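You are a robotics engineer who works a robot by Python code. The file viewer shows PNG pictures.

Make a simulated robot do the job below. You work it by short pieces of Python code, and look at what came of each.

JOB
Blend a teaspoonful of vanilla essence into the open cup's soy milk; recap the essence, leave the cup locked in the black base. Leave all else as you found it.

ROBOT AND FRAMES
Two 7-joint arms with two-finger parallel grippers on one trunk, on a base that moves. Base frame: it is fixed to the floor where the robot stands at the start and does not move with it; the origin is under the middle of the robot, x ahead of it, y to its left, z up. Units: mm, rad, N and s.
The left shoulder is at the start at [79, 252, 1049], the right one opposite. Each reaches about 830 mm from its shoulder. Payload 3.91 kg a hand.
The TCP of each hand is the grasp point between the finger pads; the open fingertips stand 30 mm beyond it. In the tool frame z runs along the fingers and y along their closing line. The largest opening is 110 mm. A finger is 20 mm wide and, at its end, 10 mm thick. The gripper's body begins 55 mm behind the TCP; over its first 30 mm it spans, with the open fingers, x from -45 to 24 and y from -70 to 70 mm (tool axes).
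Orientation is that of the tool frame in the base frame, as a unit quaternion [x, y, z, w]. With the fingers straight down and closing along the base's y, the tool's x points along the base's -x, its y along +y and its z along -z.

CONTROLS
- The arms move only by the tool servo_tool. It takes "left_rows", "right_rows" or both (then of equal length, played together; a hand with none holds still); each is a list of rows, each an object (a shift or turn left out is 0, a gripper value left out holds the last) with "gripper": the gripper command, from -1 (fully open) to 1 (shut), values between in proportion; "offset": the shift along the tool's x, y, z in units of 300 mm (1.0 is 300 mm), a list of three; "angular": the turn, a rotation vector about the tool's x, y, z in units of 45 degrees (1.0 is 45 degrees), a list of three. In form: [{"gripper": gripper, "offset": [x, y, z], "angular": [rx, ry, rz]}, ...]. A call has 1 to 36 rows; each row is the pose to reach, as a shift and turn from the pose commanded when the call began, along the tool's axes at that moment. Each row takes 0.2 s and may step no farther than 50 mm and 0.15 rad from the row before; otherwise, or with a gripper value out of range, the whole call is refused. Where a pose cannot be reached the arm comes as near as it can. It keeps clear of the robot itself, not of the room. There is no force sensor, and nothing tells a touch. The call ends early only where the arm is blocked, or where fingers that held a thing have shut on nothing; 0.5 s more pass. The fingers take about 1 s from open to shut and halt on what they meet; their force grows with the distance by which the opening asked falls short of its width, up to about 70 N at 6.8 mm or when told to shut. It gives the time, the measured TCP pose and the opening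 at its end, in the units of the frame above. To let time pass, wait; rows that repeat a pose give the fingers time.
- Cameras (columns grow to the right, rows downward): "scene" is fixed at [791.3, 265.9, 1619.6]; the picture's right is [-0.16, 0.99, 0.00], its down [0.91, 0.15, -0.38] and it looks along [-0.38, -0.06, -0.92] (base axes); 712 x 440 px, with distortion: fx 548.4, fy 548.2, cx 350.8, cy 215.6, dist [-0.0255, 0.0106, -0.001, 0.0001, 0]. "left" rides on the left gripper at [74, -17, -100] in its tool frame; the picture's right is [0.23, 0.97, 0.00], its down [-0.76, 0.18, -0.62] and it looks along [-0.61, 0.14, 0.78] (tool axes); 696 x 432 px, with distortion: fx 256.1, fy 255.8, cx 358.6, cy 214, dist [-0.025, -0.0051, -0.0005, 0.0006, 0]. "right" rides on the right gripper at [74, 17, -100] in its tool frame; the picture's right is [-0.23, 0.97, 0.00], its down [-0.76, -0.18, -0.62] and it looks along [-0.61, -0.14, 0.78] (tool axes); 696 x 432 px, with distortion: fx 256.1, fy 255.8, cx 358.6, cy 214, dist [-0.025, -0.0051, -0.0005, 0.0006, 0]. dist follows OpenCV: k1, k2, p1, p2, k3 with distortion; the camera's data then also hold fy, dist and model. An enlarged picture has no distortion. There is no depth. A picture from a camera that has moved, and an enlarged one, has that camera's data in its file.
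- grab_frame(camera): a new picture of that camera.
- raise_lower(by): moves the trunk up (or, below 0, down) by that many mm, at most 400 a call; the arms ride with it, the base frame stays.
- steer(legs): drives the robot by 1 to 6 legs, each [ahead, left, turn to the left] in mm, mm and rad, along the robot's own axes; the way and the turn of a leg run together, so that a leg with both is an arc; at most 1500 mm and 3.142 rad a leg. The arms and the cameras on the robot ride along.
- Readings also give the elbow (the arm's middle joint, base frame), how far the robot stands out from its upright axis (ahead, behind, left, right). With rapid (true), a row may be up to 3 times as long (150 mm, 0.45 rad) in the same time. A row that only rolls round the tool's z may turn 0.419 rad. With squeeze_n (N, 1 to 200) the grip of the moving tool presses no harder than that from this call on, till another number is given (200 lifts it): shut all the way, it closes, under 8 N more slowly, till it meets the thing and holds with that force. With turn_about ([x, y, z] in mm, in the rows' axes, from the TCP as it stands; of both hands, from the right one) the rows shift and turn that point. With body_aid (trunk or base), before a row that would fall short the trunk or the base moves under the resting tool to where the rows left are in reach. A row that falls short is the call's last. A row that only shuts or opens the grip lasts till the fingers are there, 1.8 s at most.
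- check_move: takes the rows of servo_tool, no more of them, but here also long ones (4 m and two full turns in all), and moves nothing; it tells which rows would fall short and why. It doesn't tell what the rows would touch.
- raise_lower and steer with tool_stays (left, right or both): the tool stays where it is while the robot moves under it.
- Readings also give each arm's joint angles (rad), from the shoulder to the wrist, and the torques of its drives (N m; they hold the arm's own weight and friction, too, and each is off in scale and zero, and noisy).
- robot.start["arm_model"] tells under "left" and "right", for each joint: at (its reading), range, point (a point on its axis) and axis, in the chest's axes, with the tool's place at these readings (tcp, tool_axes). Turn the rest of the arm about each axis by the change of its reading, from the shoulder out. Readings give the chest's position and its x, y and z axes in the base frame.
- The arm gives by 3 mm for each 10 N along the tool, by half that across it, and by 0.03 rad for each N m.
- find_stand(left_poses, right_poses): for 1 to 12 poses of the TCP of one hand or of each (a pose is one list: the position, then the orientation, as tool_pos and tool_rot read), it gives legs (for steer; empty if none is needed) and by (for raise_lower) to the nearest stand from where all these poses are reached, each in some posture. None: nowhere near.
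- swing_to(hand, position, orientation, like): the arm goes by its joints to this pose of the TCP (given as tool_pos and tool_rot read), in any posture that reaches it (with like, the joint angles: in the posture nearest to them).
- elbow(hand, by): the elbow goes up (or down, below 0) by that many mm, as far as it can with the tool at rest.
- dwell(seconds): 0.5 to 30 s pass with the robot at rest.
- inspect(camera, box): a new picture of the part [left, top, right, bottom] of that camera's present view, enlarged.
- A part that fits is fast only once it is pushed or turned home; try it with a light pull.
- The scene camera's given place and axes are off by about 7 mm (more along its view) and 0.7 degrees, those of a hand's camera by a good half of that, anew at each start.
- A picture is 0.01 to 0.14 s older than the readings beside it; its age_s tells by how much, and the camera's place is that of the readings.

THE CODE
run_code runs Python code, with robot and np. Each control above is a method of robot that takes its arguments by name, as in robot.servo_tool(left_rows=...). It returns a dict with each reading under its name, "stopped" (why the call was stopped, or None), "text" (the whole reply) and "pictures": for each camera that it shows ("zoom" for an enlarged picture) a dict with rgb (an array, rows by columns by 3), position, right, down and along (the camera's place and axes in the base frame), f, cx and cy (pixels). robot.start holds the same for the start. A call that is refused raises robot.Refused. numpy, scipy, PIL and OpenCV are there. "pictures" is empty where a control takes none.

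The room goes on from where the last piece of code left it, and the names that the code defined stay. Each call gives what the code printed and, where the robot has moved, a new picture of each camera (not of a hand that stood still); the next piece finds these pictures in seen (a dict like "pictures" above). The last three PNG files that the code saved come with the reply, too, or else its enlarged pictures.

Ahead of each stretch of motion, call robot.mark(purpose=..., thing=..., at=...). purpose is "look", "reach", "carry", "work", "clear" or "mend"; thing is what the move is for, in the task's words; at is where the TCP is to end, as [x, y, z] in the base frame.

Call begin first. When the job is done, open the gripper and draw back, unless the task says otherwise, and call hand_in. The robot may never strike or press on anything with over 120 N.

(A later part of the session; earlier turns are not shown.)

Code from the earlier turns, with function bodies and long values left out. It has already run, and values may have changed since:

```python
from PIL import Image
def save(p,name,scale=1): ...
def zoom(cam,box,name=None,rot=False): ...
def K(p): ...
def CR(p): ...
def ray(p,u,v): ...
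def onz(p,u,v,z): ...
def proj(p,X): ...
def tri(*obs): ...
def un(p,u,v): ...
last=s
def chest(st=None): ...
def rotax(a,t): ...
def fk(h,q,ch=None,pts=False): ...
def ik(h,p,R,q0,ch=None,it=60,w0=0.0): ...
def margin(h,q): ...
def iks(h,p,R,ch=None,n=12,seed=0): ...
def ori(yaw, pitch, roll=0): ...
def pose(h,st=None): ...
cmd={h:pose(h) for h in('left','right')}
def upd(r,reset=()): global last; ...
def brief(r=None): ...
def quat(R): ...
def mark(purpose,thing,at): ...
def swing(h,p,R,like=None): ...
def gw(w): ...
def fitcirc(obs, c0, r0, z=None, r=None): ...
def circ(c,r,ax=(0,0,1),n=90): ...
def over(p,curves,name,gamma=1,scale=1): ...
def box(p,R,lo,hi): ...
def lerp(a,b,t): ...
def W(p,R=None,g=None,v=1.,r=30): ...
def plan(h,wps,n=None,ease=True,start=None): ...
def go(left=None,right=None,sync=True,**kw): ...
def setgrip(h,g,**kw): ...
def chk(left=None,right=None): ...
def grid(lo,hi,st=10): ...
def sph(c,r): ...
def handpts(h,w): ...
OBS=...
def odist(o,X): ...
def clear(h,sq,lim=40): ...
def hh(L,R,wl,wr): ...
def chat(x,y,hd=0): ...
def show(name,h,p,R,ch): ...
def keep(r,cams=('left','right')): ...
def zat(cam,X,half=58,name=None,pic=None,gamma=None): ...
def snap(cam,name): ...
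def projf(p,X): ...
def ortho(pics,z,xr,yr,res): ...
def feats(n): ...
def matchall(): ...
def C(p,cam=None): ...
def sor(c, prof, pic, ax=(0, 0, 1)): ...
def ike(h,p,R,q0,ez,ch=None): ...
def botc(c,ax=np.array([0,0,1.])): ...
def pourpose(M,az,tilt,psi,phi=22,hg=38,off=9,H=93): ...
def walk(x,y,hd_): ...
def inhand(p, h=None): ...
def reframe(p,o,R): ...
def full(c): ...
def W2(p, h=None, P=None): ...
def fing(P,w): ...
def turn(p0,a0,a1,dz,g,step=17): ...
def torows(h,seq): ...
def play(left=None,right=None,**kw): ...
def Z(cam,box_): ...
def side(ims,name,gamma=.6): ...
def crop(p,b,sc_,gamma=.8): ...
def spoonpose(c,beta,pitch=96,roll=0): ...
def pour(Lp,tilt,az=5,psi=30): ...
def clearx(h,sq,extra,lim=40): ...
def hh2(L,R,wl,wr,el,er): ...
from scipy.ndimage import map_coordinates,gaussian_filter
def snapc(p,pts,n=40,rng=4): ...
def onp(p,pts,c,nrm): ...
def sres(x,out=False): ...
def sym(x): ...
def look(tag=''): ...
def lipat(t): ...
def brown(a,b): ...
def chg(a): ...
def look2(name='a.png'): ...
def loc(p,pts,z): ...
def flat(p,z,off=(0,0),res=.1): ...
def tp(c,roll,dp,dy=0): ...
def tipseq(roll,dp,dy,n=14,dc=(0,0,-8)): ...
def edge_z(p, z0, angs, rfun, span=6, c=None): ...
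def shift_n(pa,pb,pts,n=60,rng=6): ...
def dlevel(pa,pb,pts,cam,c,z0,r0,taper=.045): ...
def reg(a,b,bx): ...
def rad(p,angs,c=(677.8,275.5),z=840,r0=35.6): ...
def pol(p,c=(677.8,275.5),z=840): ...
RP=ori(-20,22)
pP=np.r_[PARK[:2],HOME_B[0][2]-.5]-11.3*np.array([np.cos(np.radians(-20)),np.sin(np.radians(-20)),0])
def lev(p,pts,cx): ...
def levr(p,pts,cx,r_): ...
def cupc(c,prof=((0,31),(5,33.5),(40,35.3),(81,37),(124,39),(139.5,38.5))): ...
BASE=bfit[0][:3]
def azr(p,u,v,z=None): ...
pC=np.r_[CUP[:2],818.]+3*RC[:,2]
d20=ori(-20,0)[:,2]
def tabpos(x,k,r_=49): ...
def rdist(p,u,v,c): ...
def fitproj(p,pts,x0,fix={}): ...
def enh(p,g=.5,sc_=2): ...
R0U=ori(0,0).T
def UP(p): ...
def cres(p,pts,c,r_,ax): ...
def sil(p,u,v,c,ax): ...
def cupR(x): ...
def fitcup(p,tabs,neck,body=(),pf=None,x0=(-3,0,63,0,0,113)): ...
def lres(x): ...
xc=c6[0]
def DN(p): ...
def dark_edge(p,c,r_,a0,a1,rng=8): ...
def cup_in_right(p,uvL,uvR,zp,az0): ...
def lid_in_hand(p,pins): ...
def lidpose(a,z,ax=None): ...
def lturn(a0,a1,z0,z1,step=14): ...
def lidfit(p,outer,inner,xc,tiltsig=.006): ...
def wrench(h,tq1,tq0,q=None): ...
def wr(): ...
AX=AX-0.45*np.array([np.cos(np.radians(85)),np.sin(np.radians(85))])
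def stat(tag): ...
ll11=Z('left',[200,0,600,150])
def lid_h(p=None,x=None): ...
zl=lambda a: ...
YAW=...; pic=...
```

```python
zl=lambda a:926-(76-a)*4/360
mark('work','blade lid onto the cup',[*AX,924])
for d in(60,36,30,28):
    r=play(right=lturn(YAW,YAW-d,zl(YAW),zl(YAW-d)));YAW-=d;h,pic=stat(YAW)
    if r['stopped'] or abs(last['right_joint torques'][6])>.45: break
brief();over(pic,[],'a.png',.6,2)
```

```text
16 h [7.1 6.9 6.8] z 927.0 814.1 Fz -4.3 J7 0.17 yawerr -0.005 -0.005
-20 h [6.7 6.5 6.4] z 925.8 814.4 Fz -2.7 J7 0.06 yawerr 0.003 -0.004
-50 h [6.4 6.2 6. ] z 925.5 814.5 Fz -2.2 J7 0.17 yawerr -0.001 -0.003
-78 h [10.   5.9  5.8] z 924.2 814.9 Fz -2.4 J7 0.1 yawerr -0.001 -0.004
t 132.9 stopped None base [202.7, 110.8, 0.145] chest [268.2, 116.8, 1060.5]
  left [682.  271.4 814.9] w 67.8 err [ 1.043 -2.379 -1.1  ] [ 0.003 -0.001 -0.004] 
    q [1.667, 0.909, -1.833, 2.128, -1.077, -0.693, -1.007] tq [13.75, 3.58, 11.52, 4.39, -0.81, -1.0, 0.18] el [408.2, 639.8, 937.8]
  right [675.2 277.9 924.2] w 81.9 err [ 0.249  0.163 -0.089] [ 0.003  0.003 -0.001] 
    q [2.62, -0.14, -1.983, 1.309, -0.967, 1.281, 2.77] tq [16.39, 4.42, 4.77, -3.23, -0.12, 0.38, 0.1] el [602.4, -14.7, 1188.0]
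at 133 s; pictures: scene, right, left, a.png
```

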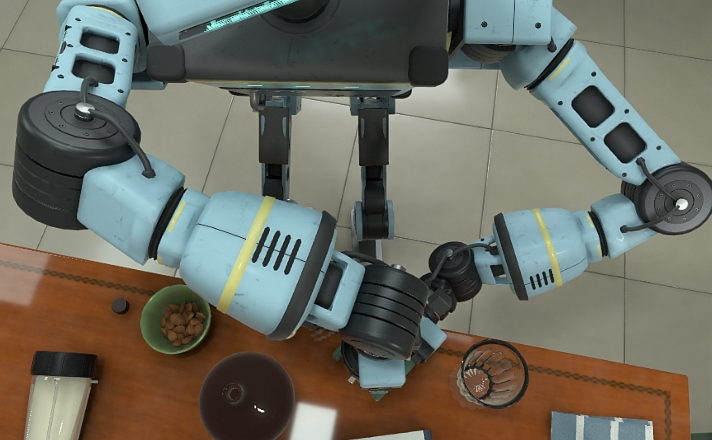

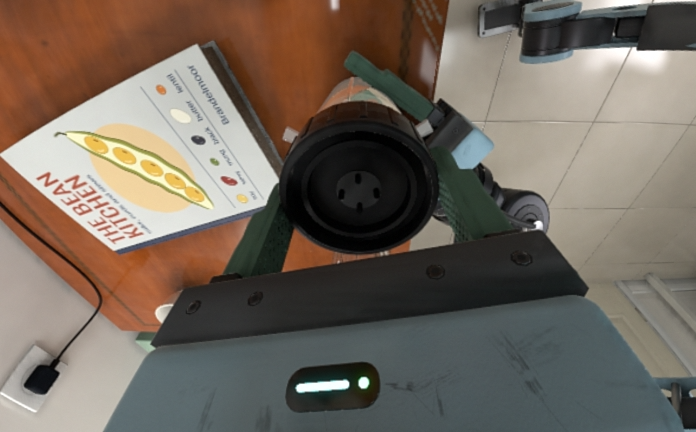

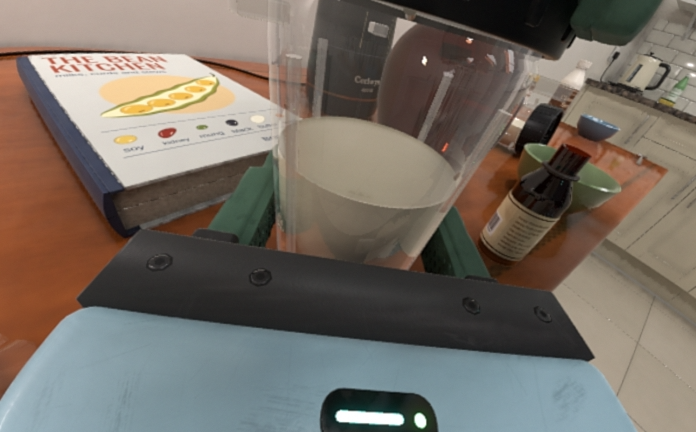

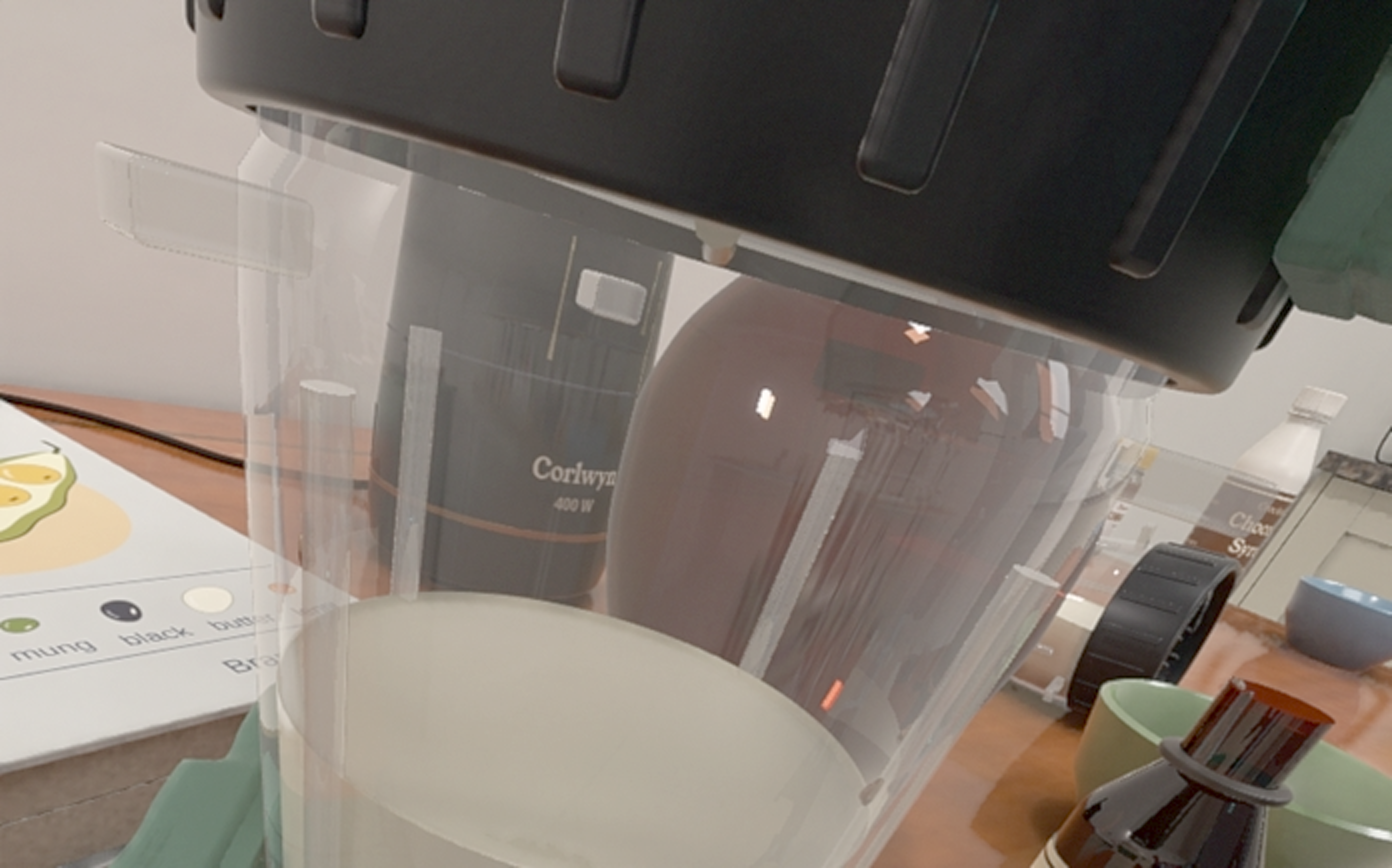

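```python
mark('reach','blade lid',[*AX,924.5])
r=setgrip('right',gw(102))
LOFF=np.zeros(3);sq=[(p,R,gw(102)) for p,R,_ in lturn(-78,102,924.5,924.5,step=21)]
sq=[(sq[0][0],ori(-71,90),gw(102))]+sq[1:] if False else sq
p0=np.r_[AX,924.5];sq=[(p0,ori(-71,90),gw(102))]+turn(p0,-71,102,0,gw(102),step=21)
r=play(right=sq+[(p0,ori(102,90),1)]);YAW=102;brief()
zl=lambda a:924.3-(102-a)*4/360
mark('work','blade lid onto the cup',[*AX,923])
for d in(24,16,14,14,14,14,14,14,14,14):
    r=play(right=lturn(YAW,YAW-d,zl(YAW),zl(YAW-d)));YAW-=d;h,pic=stat(YAW)
    if r['stopped'] or abs(last['right_joint torques'][6])>.9: break
brief();over(pic,[],'a.png',.6,2)
```

```text
t 137.0 stopped None base [202.7, 110.8, 0.145] chest [268.6, 117.7, 1059.2]
  left [681.8 274.1 814.9] w 68.0 err [ 0.843  0.321 -1.1  ] [ 0.     0.001 -0.001] 
    q [1.667, 0.911, -1.831, 2.129, -1.077, -0.696, -1.007] tq [14.28, 2.19, 10.74, 5.33, -0.94, -0.58, 0.04] el [408.0, 639.9, 937.8]
  right [676.9 275.5 924. ] w 82.7 err [ 1.511 -0.898 -0.5  ] [-0.002  0.001  0.003] 
    q [2.379, -0.073, -1.665, 1.314, -1.319, 1.525, -0.264] tq [17.28, 2.3, 7.3, -1.42, -0.41, -0.27, 0.06] el [633.3, -29.9, 1121.1]
78 h [5.8 5.8 5.6] z 924.1 814.0 Fz -1.8 J7 0.56 yawerr 0.020 -0.022
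62 h [5.7 5.6 5.5] z 923.8 813.8 Fz -1.2 J7 1.16 yawerr 0.032 -0.038
t 139.4 stopped None base [202.7, 110.8, 0.145] chest [268.0, 117.5, 1058.2]
  left [681.5 272.5 813.8] w 67.3 err [ 0.543 -1.279 -2.2  ] [ 0.003  0.005 -0.038] 
    q [1.676, 0.92, -1.829, 2.122, -1.112, -0.648, -0.963] tq [14.37, 2.28, 11.42, 4.46, -0.56, -1.38, 0.01] el [406.1, 641.5, 940.5]
  right [676.  275.7 923.8] w 82.7 err [ 0.611 -0.698 -0.056] [-0.002  0.003  0.032] 
    q [2.423, -0.077, -1.719, 1.314, -1.258, 1.484, 0.389] tq [17.11, 3.64, 6.74, -3.69, -0.42, -0.17, 1.16] el [630.1, -28.0, 1133.6]
at 139 s; pictures: scene, right, left, a.png
```

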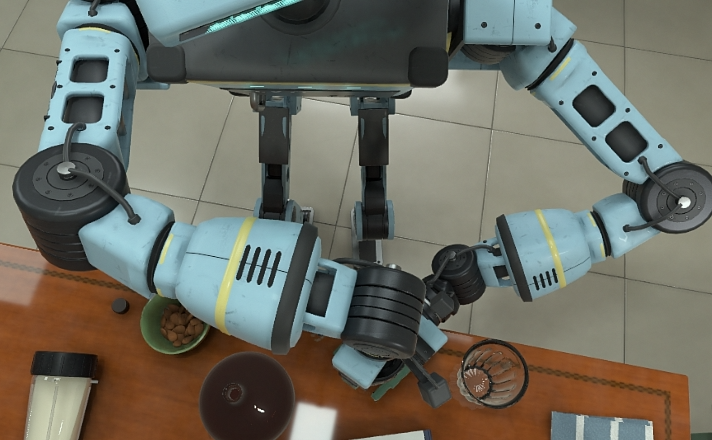

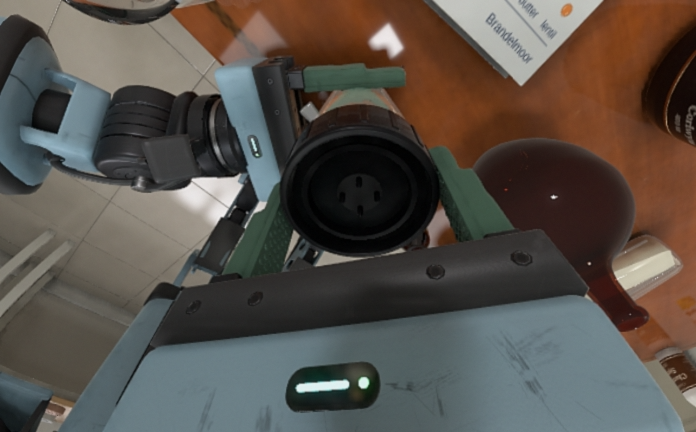

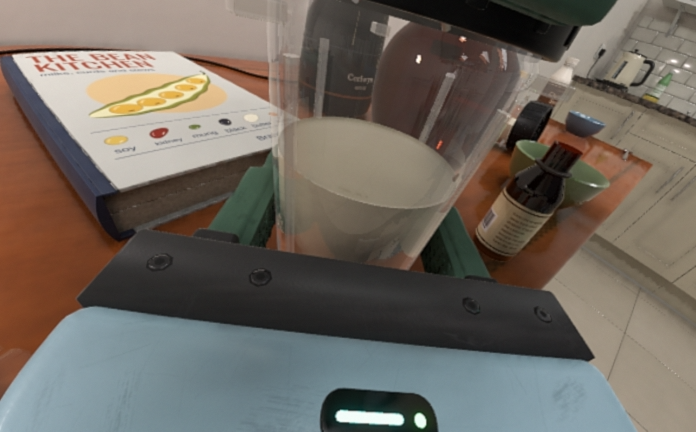

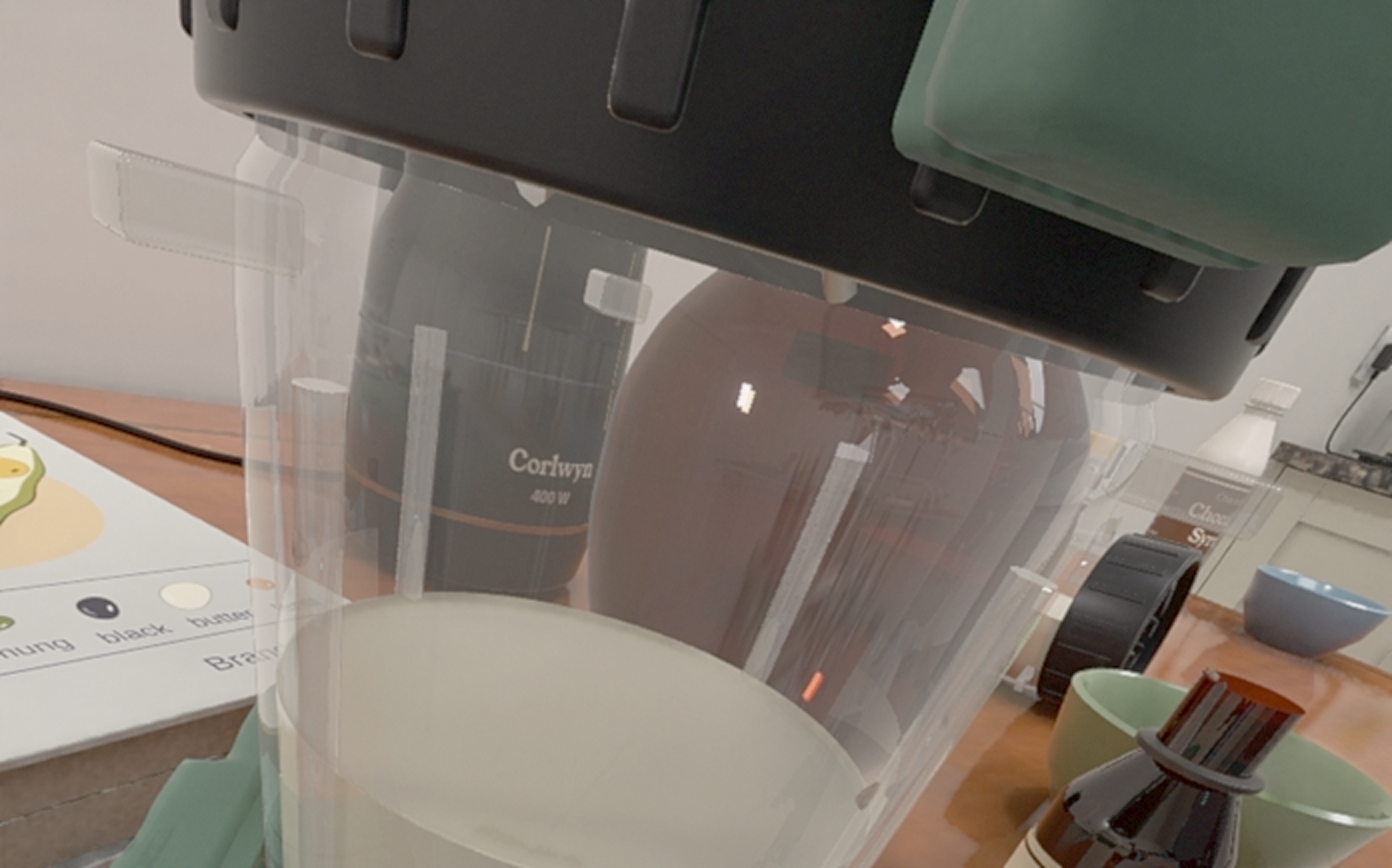

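```python
mark('work','blade lid onto the cup',[*AX,923.7])
r=play(right=lturn(YAW,YAW-13,zl(YAW),zl(YAW-13),step=5));YAW-=13;h,pic=stat(YAW);brief();over(pic,[],'a.png',.6,2);ll12=pic
```

```text
49 h [5.6 5.5 5.5] z 924.6 813.9 Fz -1.8 J7 2.05 yawerr 0.068 -0.065
t 140.4 stopped None base [202.7, 110.8, 0.145] chest [268.0, 117.6, 1058.2]
  left [681.8 272.6 813.9] w 67.9 err [ 0.843 -1.179 -2.1  ] [ 0.004  0.008 -0.065] 
    q [1.679, 0.925, -1.826, 2.114, -1.147, -0.613, -0.927] tq [14.04, 4.02, 11.82, 4.1, -0.36, -1.92, -0.1] el [404.5, 645.1, 939.6]
  right [675.2 275.8 924.6] w 82.7 err [-0.189 -0.598  0.889] [-0.006  0.004  0.068] 
    q [2.431, -0.08, -1.731, 1.316, -1.246, 1.475, 0.578] tq [18.23, 4.71, 6.25, -3.75, -0.55, -0.58, 2.05] el [628.7, -27.0, 1135.6]
at 140 s; pictures: scene, right, left, a.png
```

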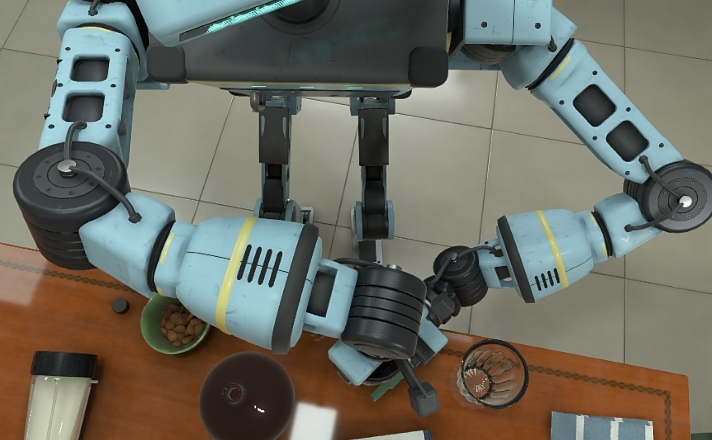

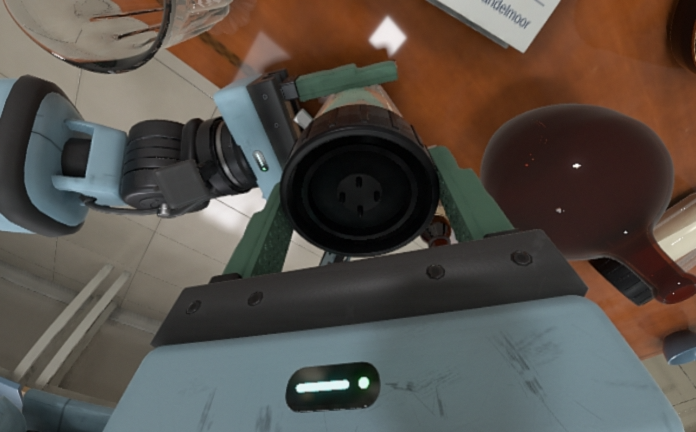

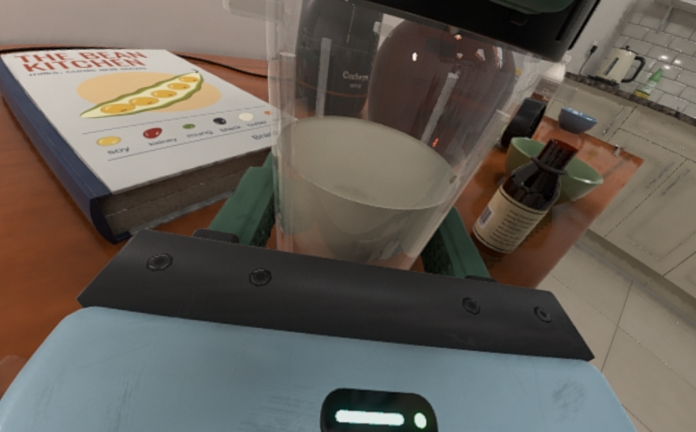

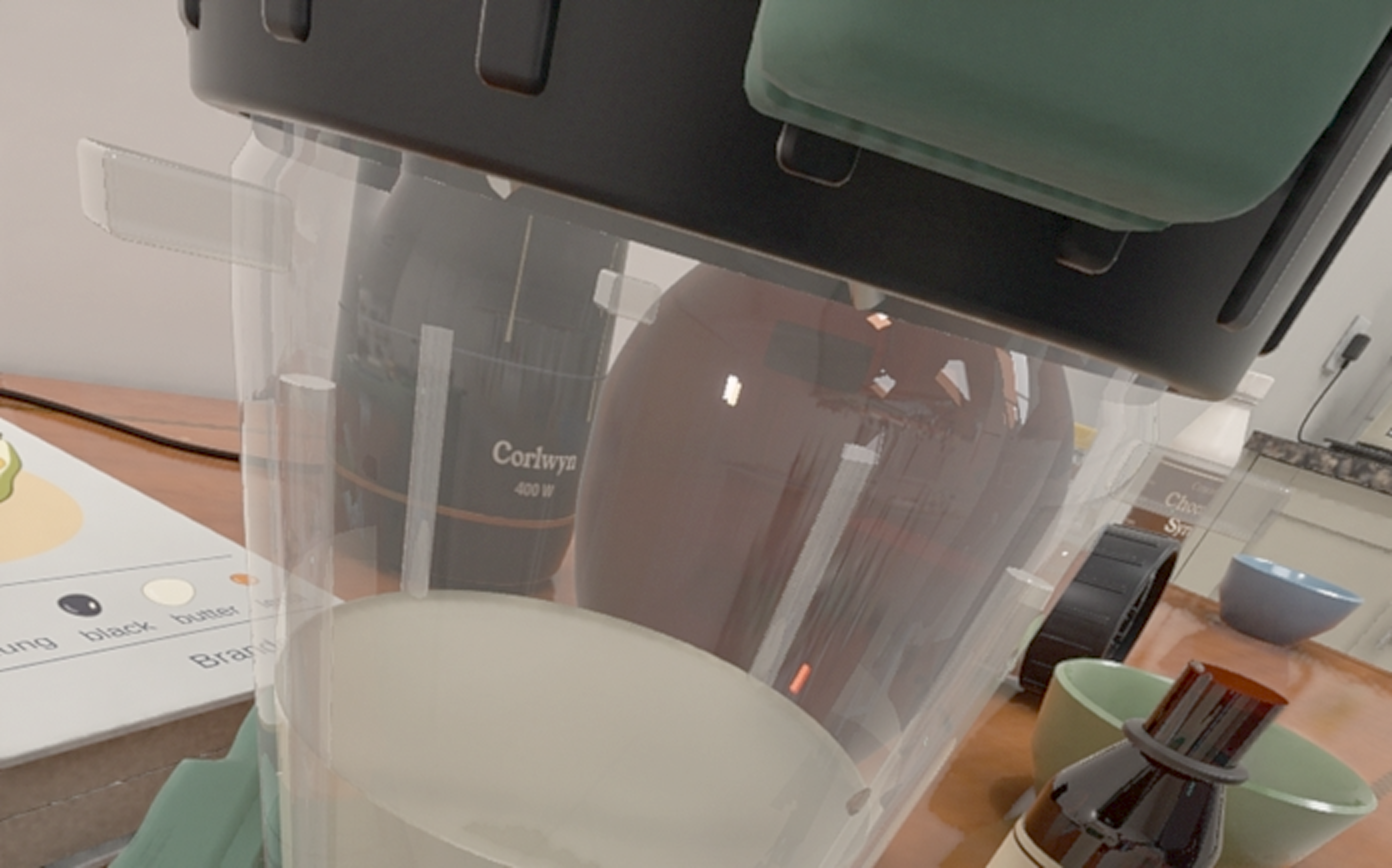

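```python
mark('work','blade lid',[*AX,930])
r=play(right=[lidpose(53,925),lidpose(56.3,927.5),lidpose(56.3,930)]);h,pic=stat('pull');brief()
if h<6.2:
    mark('clear','blade lid',[*AX,930])
    r=play(right=[(*lidpose(56.3,927)[:2],gw(104))]*2);brief()
    ll13=Z('left',[200,0,600,150]);over(ll13,[],'a.png',.6,2)
CUPP=np.vstack([circ([-4.3,0,z],r_,n=20) for z,r_ in((-55,31),(-20,34),(20,36),(68,49),(74,43),(105,43))])@R0U.T
OBS.pop('cup',None)
wR=[W([*AX,1000],g=gw(104),v=.7,r=40),W([665,100,1040],ori(140,95),r=120),W([685,-46,1020],ori(223,125),gw(44))]
wL=[W(pC+[0,0,130],v=.6,r=60),W([720,300,1020],ori(-37,0,-60),v=.9,r=100),W([755,318,1045],ori(-40,0,-125),v=.9,r=100),W([780,330,1050],ori(-42,0,-180),v=.9)]
sr=plan('right',wR);sl=[(*cmd['left'],1)]*5+plan('left',wL);print(len(sr),len(sl));n=max(len(sl),len(sr));sl+=[sl[-1]]*(n-len(sl));sr+=[sr[-1]]*(n-len(sr))
print([hh2(a,b,68,104,CUPP,np.zeros((1,3))) for a,b in zip(sl,sr)],clear('left',sl),clearx('left',sl,CUPP),clear('right',sr))
idx=np.unique(np.linspace(0,n-1,36).round().astype(int))
print(robot.check_move(left_rows=torows('left',[sl[i] for i in idx]),right_rows=torows('right',[sr[i] for i in idx]))['text'])
for st_ in((235,125,0),(250,125,0),(265,120,0)):
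    ch=chat(*st_);print(st_)
    for g2 in(-56,-84): print('   base',ike('left',np.r_[BASE[:2],958]+4.3*ori(g2,0)[:,2],ori(g2,0,180),[2,.5,-1.6,.7,0,.7,1.5],1000,ch))
    print('   park',ike('left',pP,RP,[1.5,.4,-1.7,2.3,-.25,-1.4,-1.7],900,ch),ike('left',pP-58*d20,ori(-20,12),[1.5,.4,-1.7,2.3,-.25,-1.4,-1.7],900,ch)[:2])
```

```text
pull h [5.6 5.6 5.5] z 927.0 818.1 Fz 6.4 J7 0.26 yawerr 0.003 -0.007
t 141.3 stopped None base [202.7, 110.8, 0.145] chest [268.0, 117.5, 1058.2]
  left [684.3 273.5 818.1] w 67.4 err [ 3.343 -0.279  2.1  ] [ 0.004  0.003 -0.007] 
    q [1.682, 0.915, -1.831, 2.136, -1.054, -0.682, -1.018] tq [10.29, 3.76, 7.53, 3.9, -0.42, -0.62, 0.14] el [408.7, 640.7, 938.3]
  right [676.8 276.7 927. ] w 82.7 err [ 1.411  0.302 -3.   ] [-0.002  0.004  0.003] 
    q [2.429, -0.08, -1.723, 1.309, -1.251, 1.484, 0.517] tq [20.32, 3.98, 8.68, -3.28, -0.36, 0.32, 0.26] el [628.7, -27.0, 1135.6]
t 142.3 stopped None base [202.7, 110.8, 0.145] chest [268.0, 117.6, 1058.2]
  left [681.3 274.1 815.8] w 67.4 err [ 0.343  0.321 -0.2  ] [-0.     0.003 -0.003] 
    q [1.67, 0.911, -1.831, 2.133, -1.072, -0.695, -1.011] tq [14.34, 2.43, 10.83, 4.55, -0.85, -0.68, 0.02] el [405.3, 643.1, 937.9]
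  right [676.4 276.6 926.8] w 103.8 err [ 1.011  0.202 -0.2  ] [-0.002  0.004  0.003] 
    q [2.429, -0.08, -1.723, 1.311, -1.251, 1.484, 0.517] tq [17.28, 2.23, 7.21, -1.93, -0.03, -0.13, 0.1] el [628.7, -27.0, 1135.6]
26 37
[8, 19, 49, 55, 58, 54, 46, 41, 46, 50, 56, 65, 74, 83, 97, 111, 121, 132, 146, 158, 173, 189, 205, 223, 239, 251, 255, 260, 265, 271, 274, 275, 277, 280, 284, 285, 286] {'glass1': 31, 'table': 13} {'table': 3} {}
every row is in reach
(235, 125, 0)
   base (array([ 2.   ,  0.319, -1.603,  1.156,  0.671,  0.183,  0.794]), np.float64(0.0), array([ 635.,  453., 1000.]))
   base (array([ 2.022, -0.07 , -1.764,  0.187,  0.218,  1.211,  1.403]), np.float64(1.8), array([ 640.,  325., 1002.]))
   park (array([ 1.691,  0.407, -1.921,  2.384, -0.279, -1.693, -1.488]), np.float64(0.0), array([593., 483., 900.])) (array([ 1.729,  0.306, -2.234,  2.452, -0.586, -1.955, -1.35 ]), np.float64(0.0))
(250, 125, 0)
   base (array([ 1.999,  0.356, -1.607,  1.249,  0.927,  0.148,  0.534]), np.float64(0.0), array([ 647.,  465., 1000.]))
   base (array([ 2.001,  0.119, -1.57 ,  0.584,  0.018,  1.002,  1.415]), np.float64(0.0), array([ 659.,  387., 1000.]))
   park (array([ 1.699,  0.378, -1.964,  2.411, -0.293, -1.753, -1.464]), np.float64(0.0), array([612., 474., 900.])) (array([ 1.686,  0.289, -2.242,  2.468, -0.63 , -1.997, -1.388]), np.float64(0.1))
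(265, 120, 0)
   base (array([ 1.997,  0.402, -1.609,  1.341,  1.233,  0.13 ,  0.223]), np.float64(0.0), array([ 658.,  475., 1000.]))
   base (array([ 2.   ,  0.217, -1.579,  0.781,  0.03 ,  0.904,  1.405]), np.float64(0.0), array([ 671.,  415., 1000.]))
   park (array([ 1.705,  0.363, -2.009,  2.446, -0.314, -1.809, -1.442]), np.float64(0.0), array([628., 465., 900.])) (array([ 1.603,  0.32 , -2.226,  2.491, -0.722, -1.997, -1.471]), np.float64(0.2))
at 142 s; pictures: scene, right, left, a.png
```

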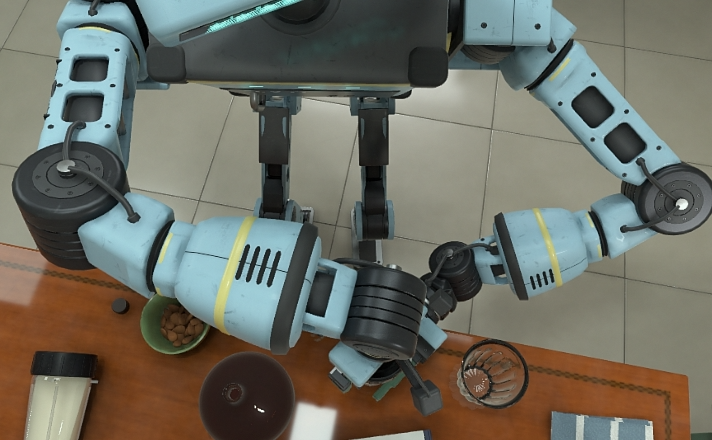

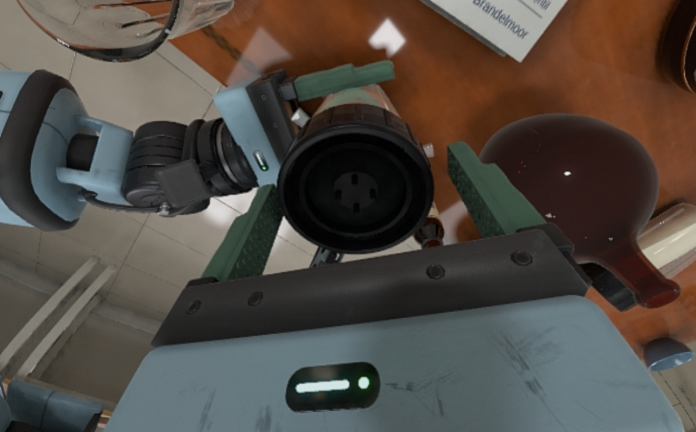

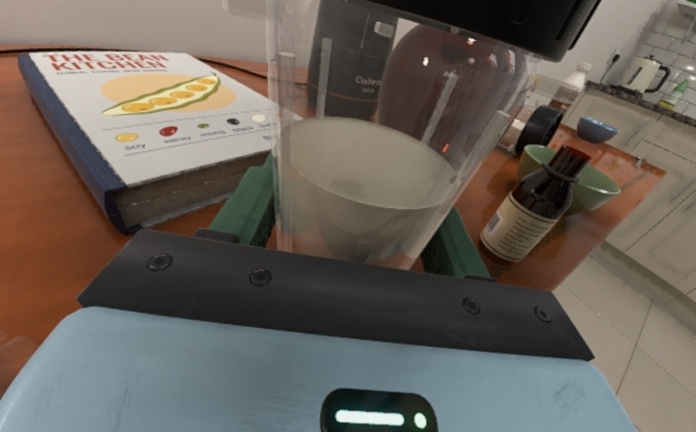

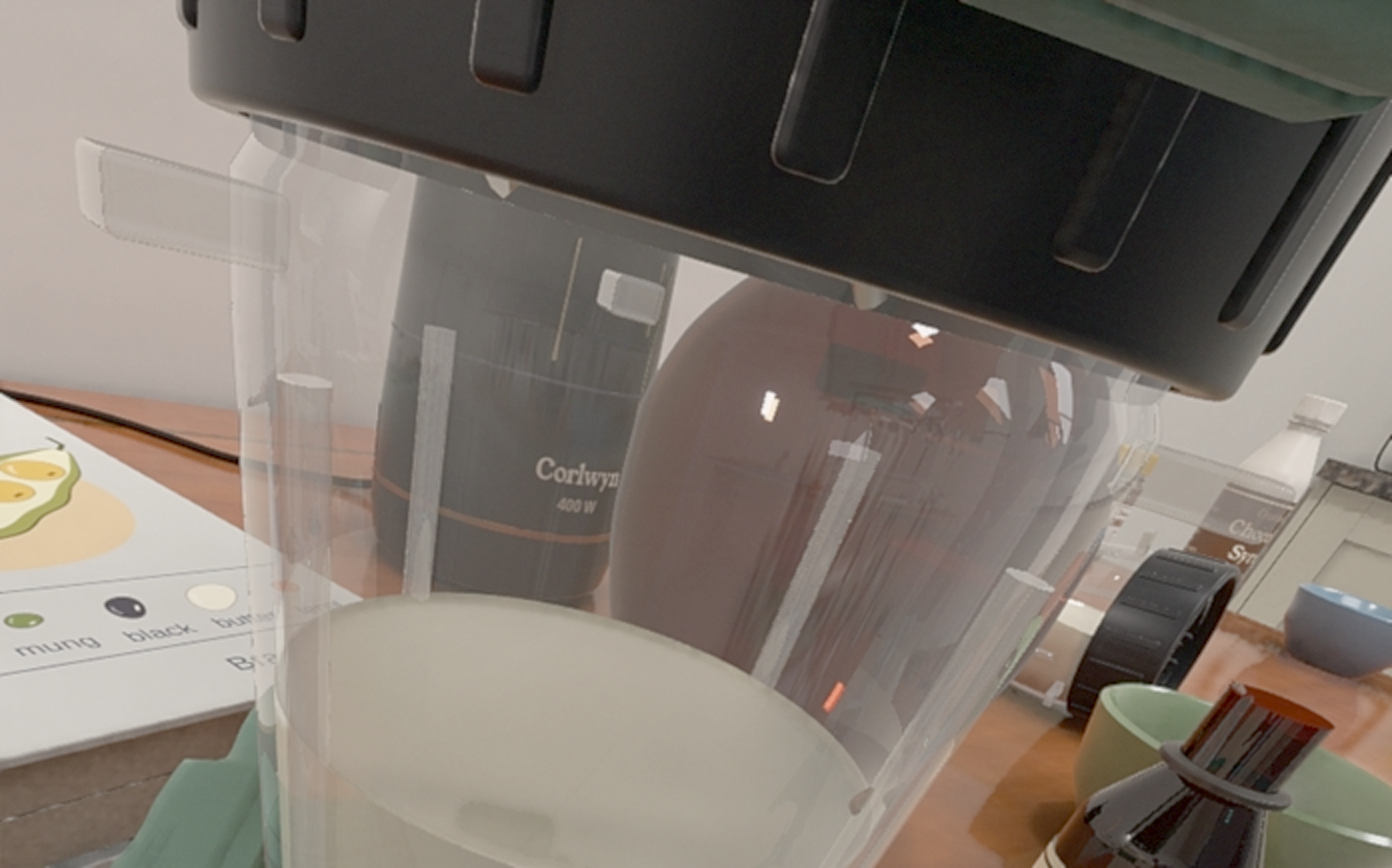

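```python
c13=fitcup(UP(ll13),[(0,(91,183)),(-1,(627,295)),(1,(1262,522))],[],[(232,260),(250,700),(993,680)],x0=xc);print(c13)
sl=[(*cmd['left'],1)]*4+plan('left',wL);sr=plan('right',wR);n=len(sl);print(n,min(hh2(a,b,68,104,CUPP,np.zeros((1,3))) for a,b in list(zip(sl,sr))[2:]))
mark('carry','closed cup, turned over, to the black base',wL[-1]['p'])
r=play(left=sl,right=sr);brief()
ll14=Z('left',[200,0,600,150]);over(ll14,[],'a.png',.6,2)
if not r['stopped']:
    mark('carry','closed cup to the black base',[854,258,1050])
    r=walk(254,125,0);brief()
```

```text
(array([ -5.629,   0.163,  68.131,  -0.009,  -0.007, 122.526]), array([-0.4, -0.3, -0.1,  0. , -0.6,  0. , -0.5,  1.6, -1.1]))
36 35
t 150.0 stopped None base [202.7, 110.8, 0.145] chest [267.9, 117.5, 1058.7]
  left [ 781.7  330.9 1050. ] w 67.4 err [1.7 0.9 0. ] [-0.     0.     0.001] 
    q [1.918, 0.993, -1.279, 1.977, 0.965, -0.161, 0.522] tq [17.51, 1.8, 13.83, 0.65, -0.16, 1.38, -0.03] el [410.8, 660.5, 1010.2]
  right [ 686.4  -47.2 1020.4] w 43.3 err [ 1.4 -1.2  0.4] [ 0.005 -0.003  0.001] 
    q [2.32, 1.182, -1.288, 2.323, -1.552, 1.326, -2.548] tq [10.38, -1.27, 6.56, -1.7, -0.39, -0.58, 0.07] el [514.3, -402.4, 1084.4]
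t 151.6 stopped None base [259.6, 122.5, 0.003] chest [320.2, 122.7, 1059.2]
  left [ 860.1  260.8 1048.9] w 67.4 err [0. 0. 0.] [0. 0. 0.] 
    q [1.916, 0.991, -1.279, 1.977, 0.963, -0.159, 0.52] tq [16.69, 2.0, 14.28, 1.12, -0.22, 1.37, 0.0] el [537.8, 636.7, 1010.8]
  right [ 711.1  -98.3 1020. ] w 43.3 err [0. 0. 0.] [0. 0. 0.] 
    q [2.32, 1.182, -1.288, 2.323, -1.552, 1.326, -2.548] tq [10.73, -1.57, 6.46, -1.71, -0.37, -0.58, 0.08] el [489.4, -424.5, 1084.9]
at 152 s; pictures: scene, right, left, a.png
```

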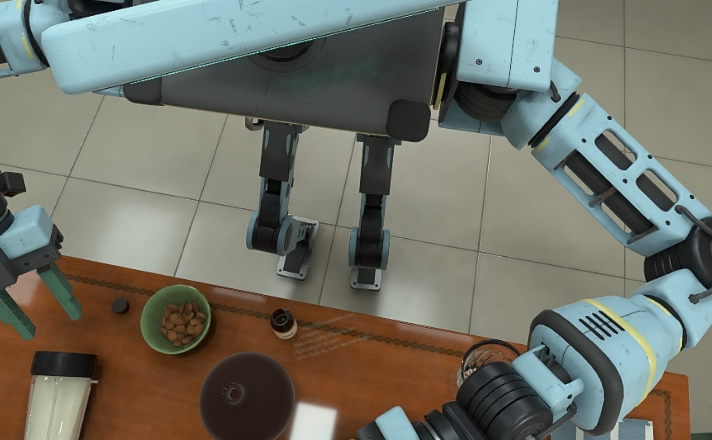

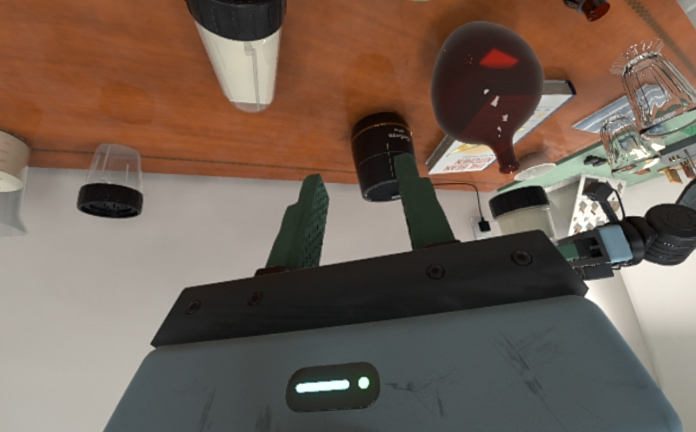

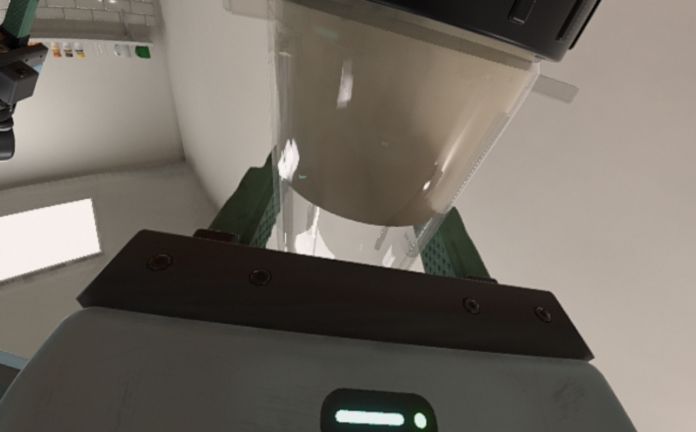

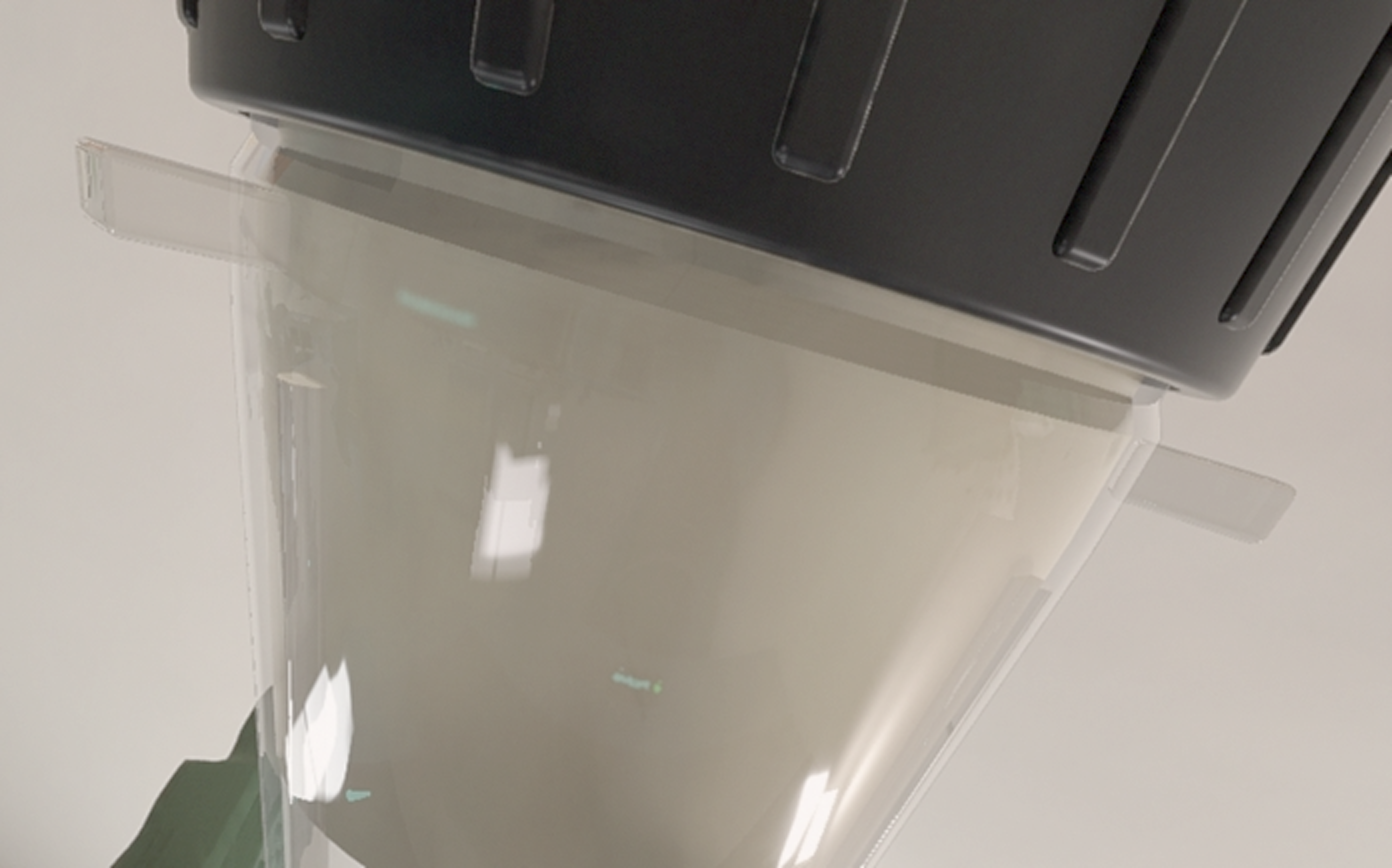

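```python
TABC=np.array([-5.4,.1,68.1]);BX=BASE[:2].copy()
def basepose(yaw,zt):
    R=ori(yaw,0,180);return (np.r_[BX,zt]-R@R0U@TABC,R,1)
G2=-56.5
wL=[W(*basepose(G2,985)[:2],v=.7,r=35),W(*basepose(G2,944)[:2],v=.35)]
sl=plan('left',wL);ex=[basepose(G2,z) for z in(915,886)]+[basepose(G2-d,886) for d in(10,20,30)]
print(clear('left',sl+ex),clearx('left',sl,CUPP))
t=robot.check_move(left_rows=torows('left',sl+ex))['text'];print(t)
if t.startswith('every'):
    mark('carry','closed cup to the black base',sl[-1][0])
    r=play(left=sl,right=[(*cmd['right'],gw(100))]);brief()
    rb=zat('right',[*BX,915],62);ll15=Z('left',[200,0,600,150])
    def cupover(zt,yaw):
        x=[*BX,zt,yaw-2.5];return [circ(BASE,52.6),circ([*BX,zt-37.5],42),circ([*BX,zt-5.5],42)]+[np.array([tabpos(x,k,39),tabpos(x,k,49)]) for k in range(3)]
    over(C(rb),cupover(944,G2),'a.png',.55,2);Image.open('a.png').rotate(180).save('a.png')
    Image.fromarray(enh(rb,.55)[::-1,::-1]).save('b.png')
```

```text
{'base': 31} {'base': 10}
every row is in reach
t 154.3 stopped None base [259.7, 122.5, 0.003] chest [320.5, 122.6, 1059.2]
  left [ 966.3   85.4 1013.7] w 67.4 err [-0.071 -1.407  1.6  ] [-0.003 -0.002  0.001] 
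    q [2.126, 0.389, -1.646, 1.335, 1.122, 0.098, 0.445] tq [23.78, 1.43, 13.72, 0.41, 0.01, 1.31, 0.02] el [653.0, 473.5, 1038.3]
  right [ 711.1  -98.4 1019.6] w 99.8 err [ 0.  -0.1 -0.4] [-0.001  0.002  0.   ] 
    q [2.318, 1.182, -1.288, 2.323, -1.553, 1.326, -2.548] tq [10.34, -1.14, 6.76, -1.68, -0.37, -0.57, 0.08] el [489.4, -424.5, 1084.9]
at 154 s; pictures: scene, right, left, a.png, b.png
```

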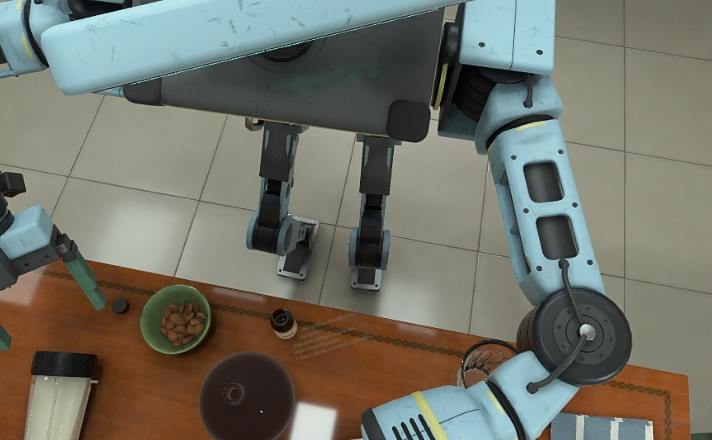

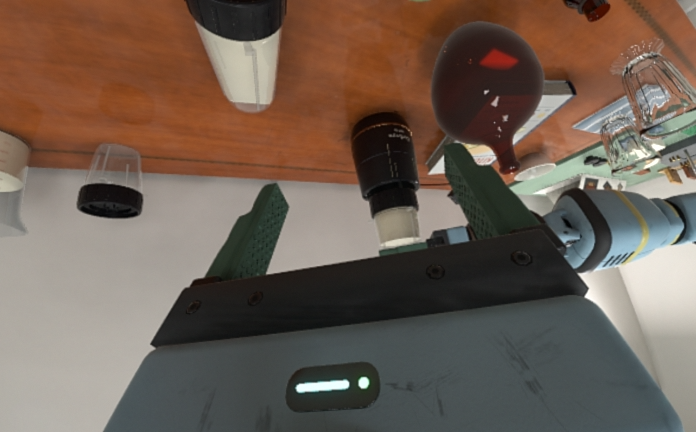

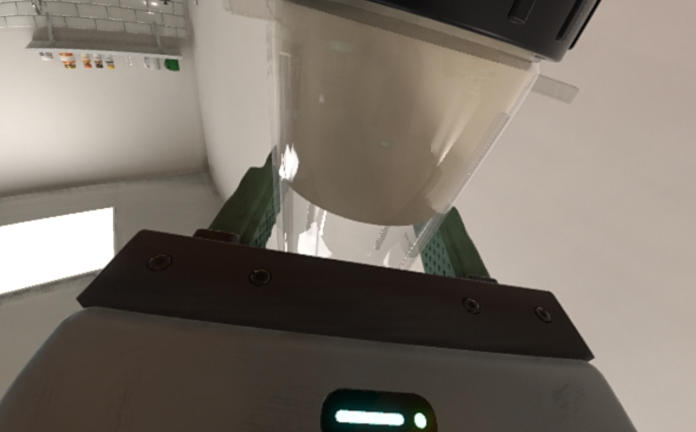

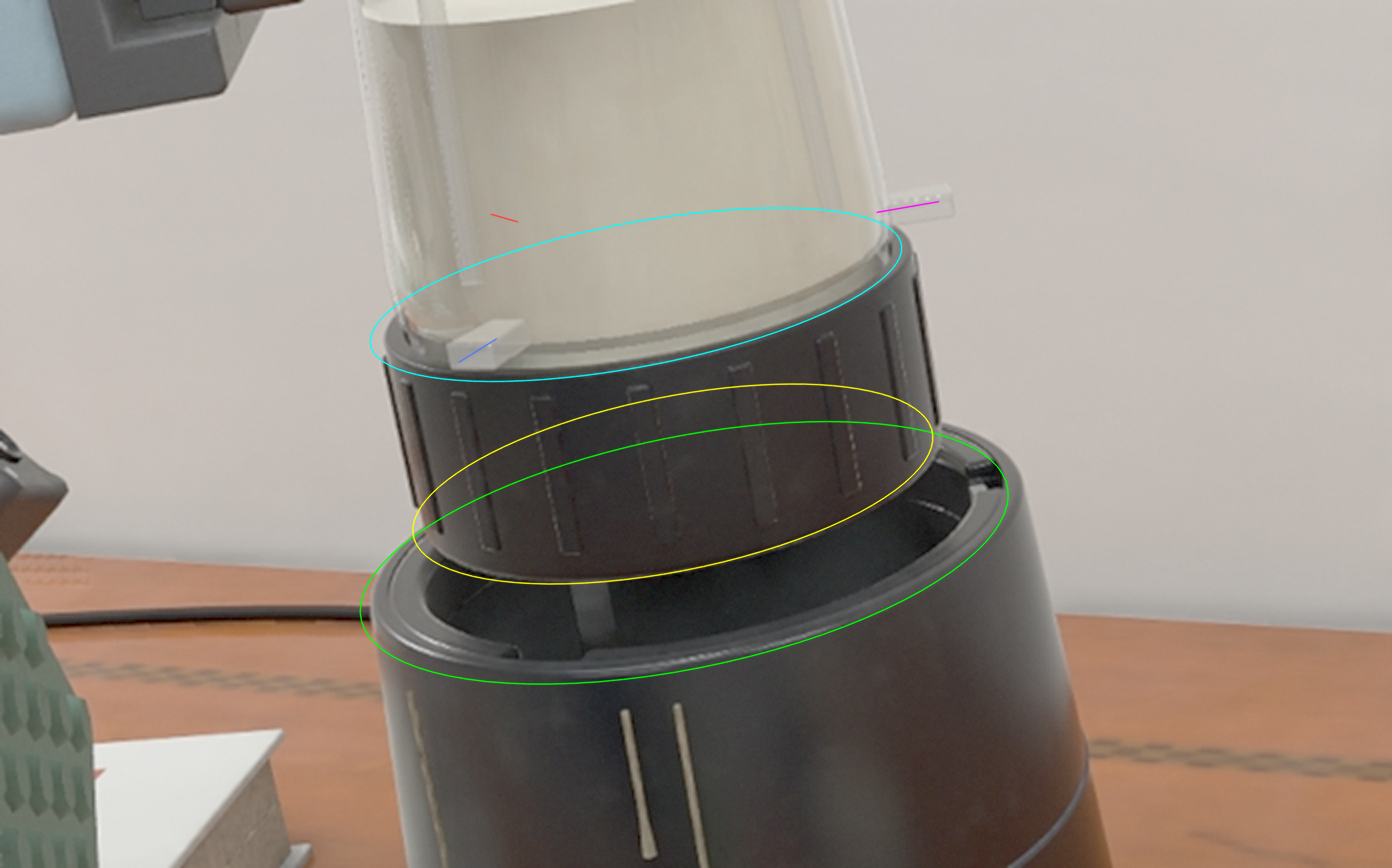

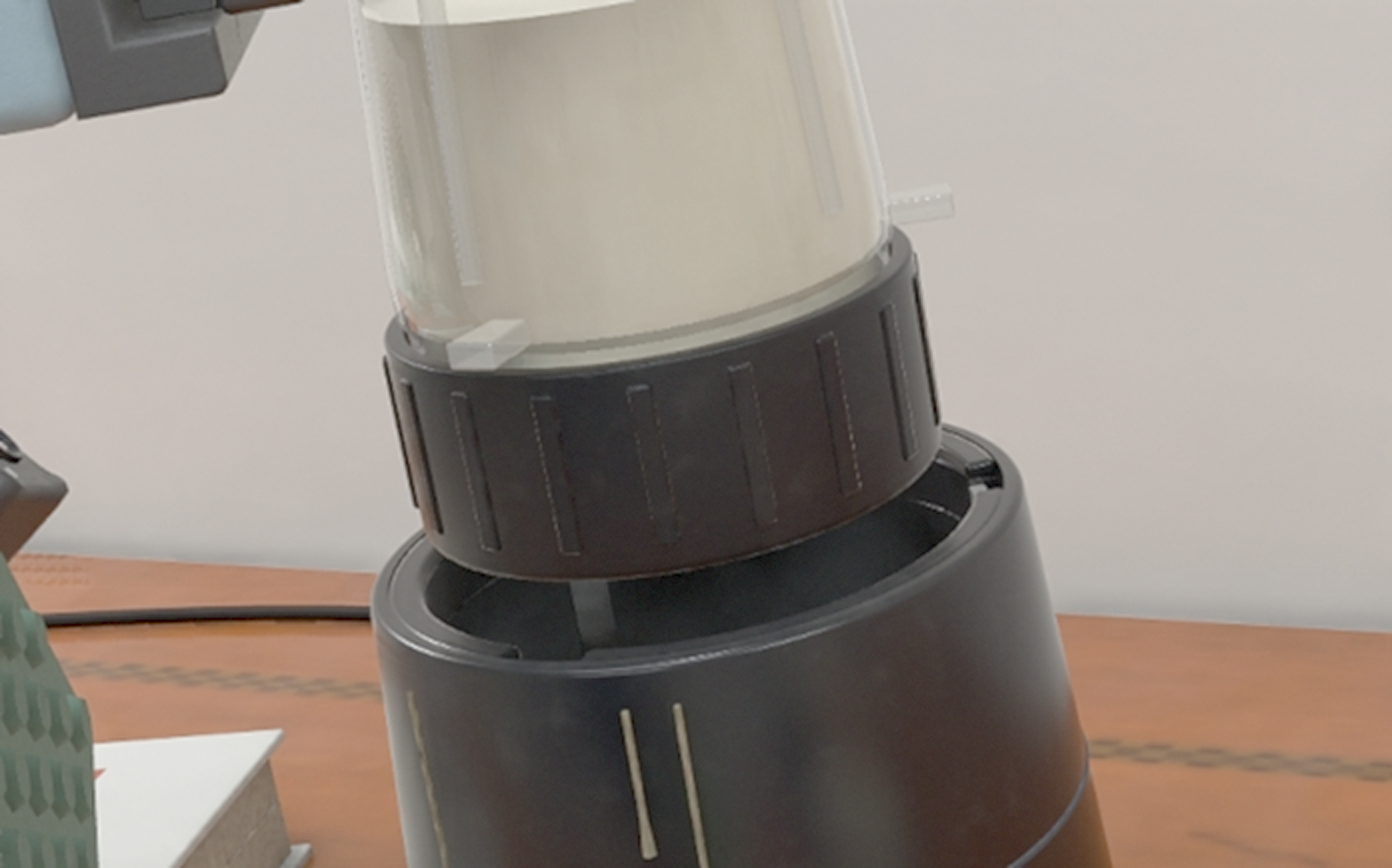

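```python
TQL=list(last['left_joint torques'])
def fl_(): return wrench('left',last['left_joint torques'],TQL)
mark('carry','closed cup into the black base',basepose(G2,904)[0])
r=play(left=[basepose(G2,z) for z in(941,936.5,932,928)]);print(fl_(),last['left_tool_pos'],cmd['left'][0])
if fl_()[2]>-4:
    r=play(left=[basepose(G2,z) for z in(924,918,912,907,904)]);print(fl_())
brief()
RBB=[330,160,450,235]
rb=Z('right',RBB);Image.fromarray(enh(rb,.55)[::-1,::-1]).save('a.png')
ll16=Z('left',[180,0,640,170]);Image.fromarray(enh(ll16,.55)[::-1,::-1]).save('b.png')
```

```text
[-1.514 -1.569 -0.542 -0.391 -0.361  1.143] [964.9, 86.2, 996.4] [966.371  86.807 996.1  ]
[-4.059 -1.013 -1.327 -0.617 -0.53   1.829]
t 157.4 stopped None base [259.7, 122.5, 0.003] chest [320.5, 122.7, 1059.2]
  left [966.1  86.4 973.2] w 67.4 err [-0.271 -0.407  1.1  ] [-0.001 -0.002  0.002] 
    q [2.037, 0.379, -1.627, 1.309, 1.089, 0.133, 0.403] tq [22.91, 1.43, 14.02, 0.48, 0.03, 1.39, -0.07] el [656.0, 473.3, 1011.7]
  right [ 711.2  -98.3 1019.6] w 99.8 err [ 0.1  0.  -0.4] [-0.001  0.002  0.   ] 
    q [2.318, 1.182, -1.288, 2.323, -1.553, 1.326, -2.548] tq [10.49, -1.35, 6.76, -1.7, -0.37, -0.6, 0.08] el [489.4, -424.5, 1084.9]
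at 157 s; pictures: scene, left, a.png, b.png
```

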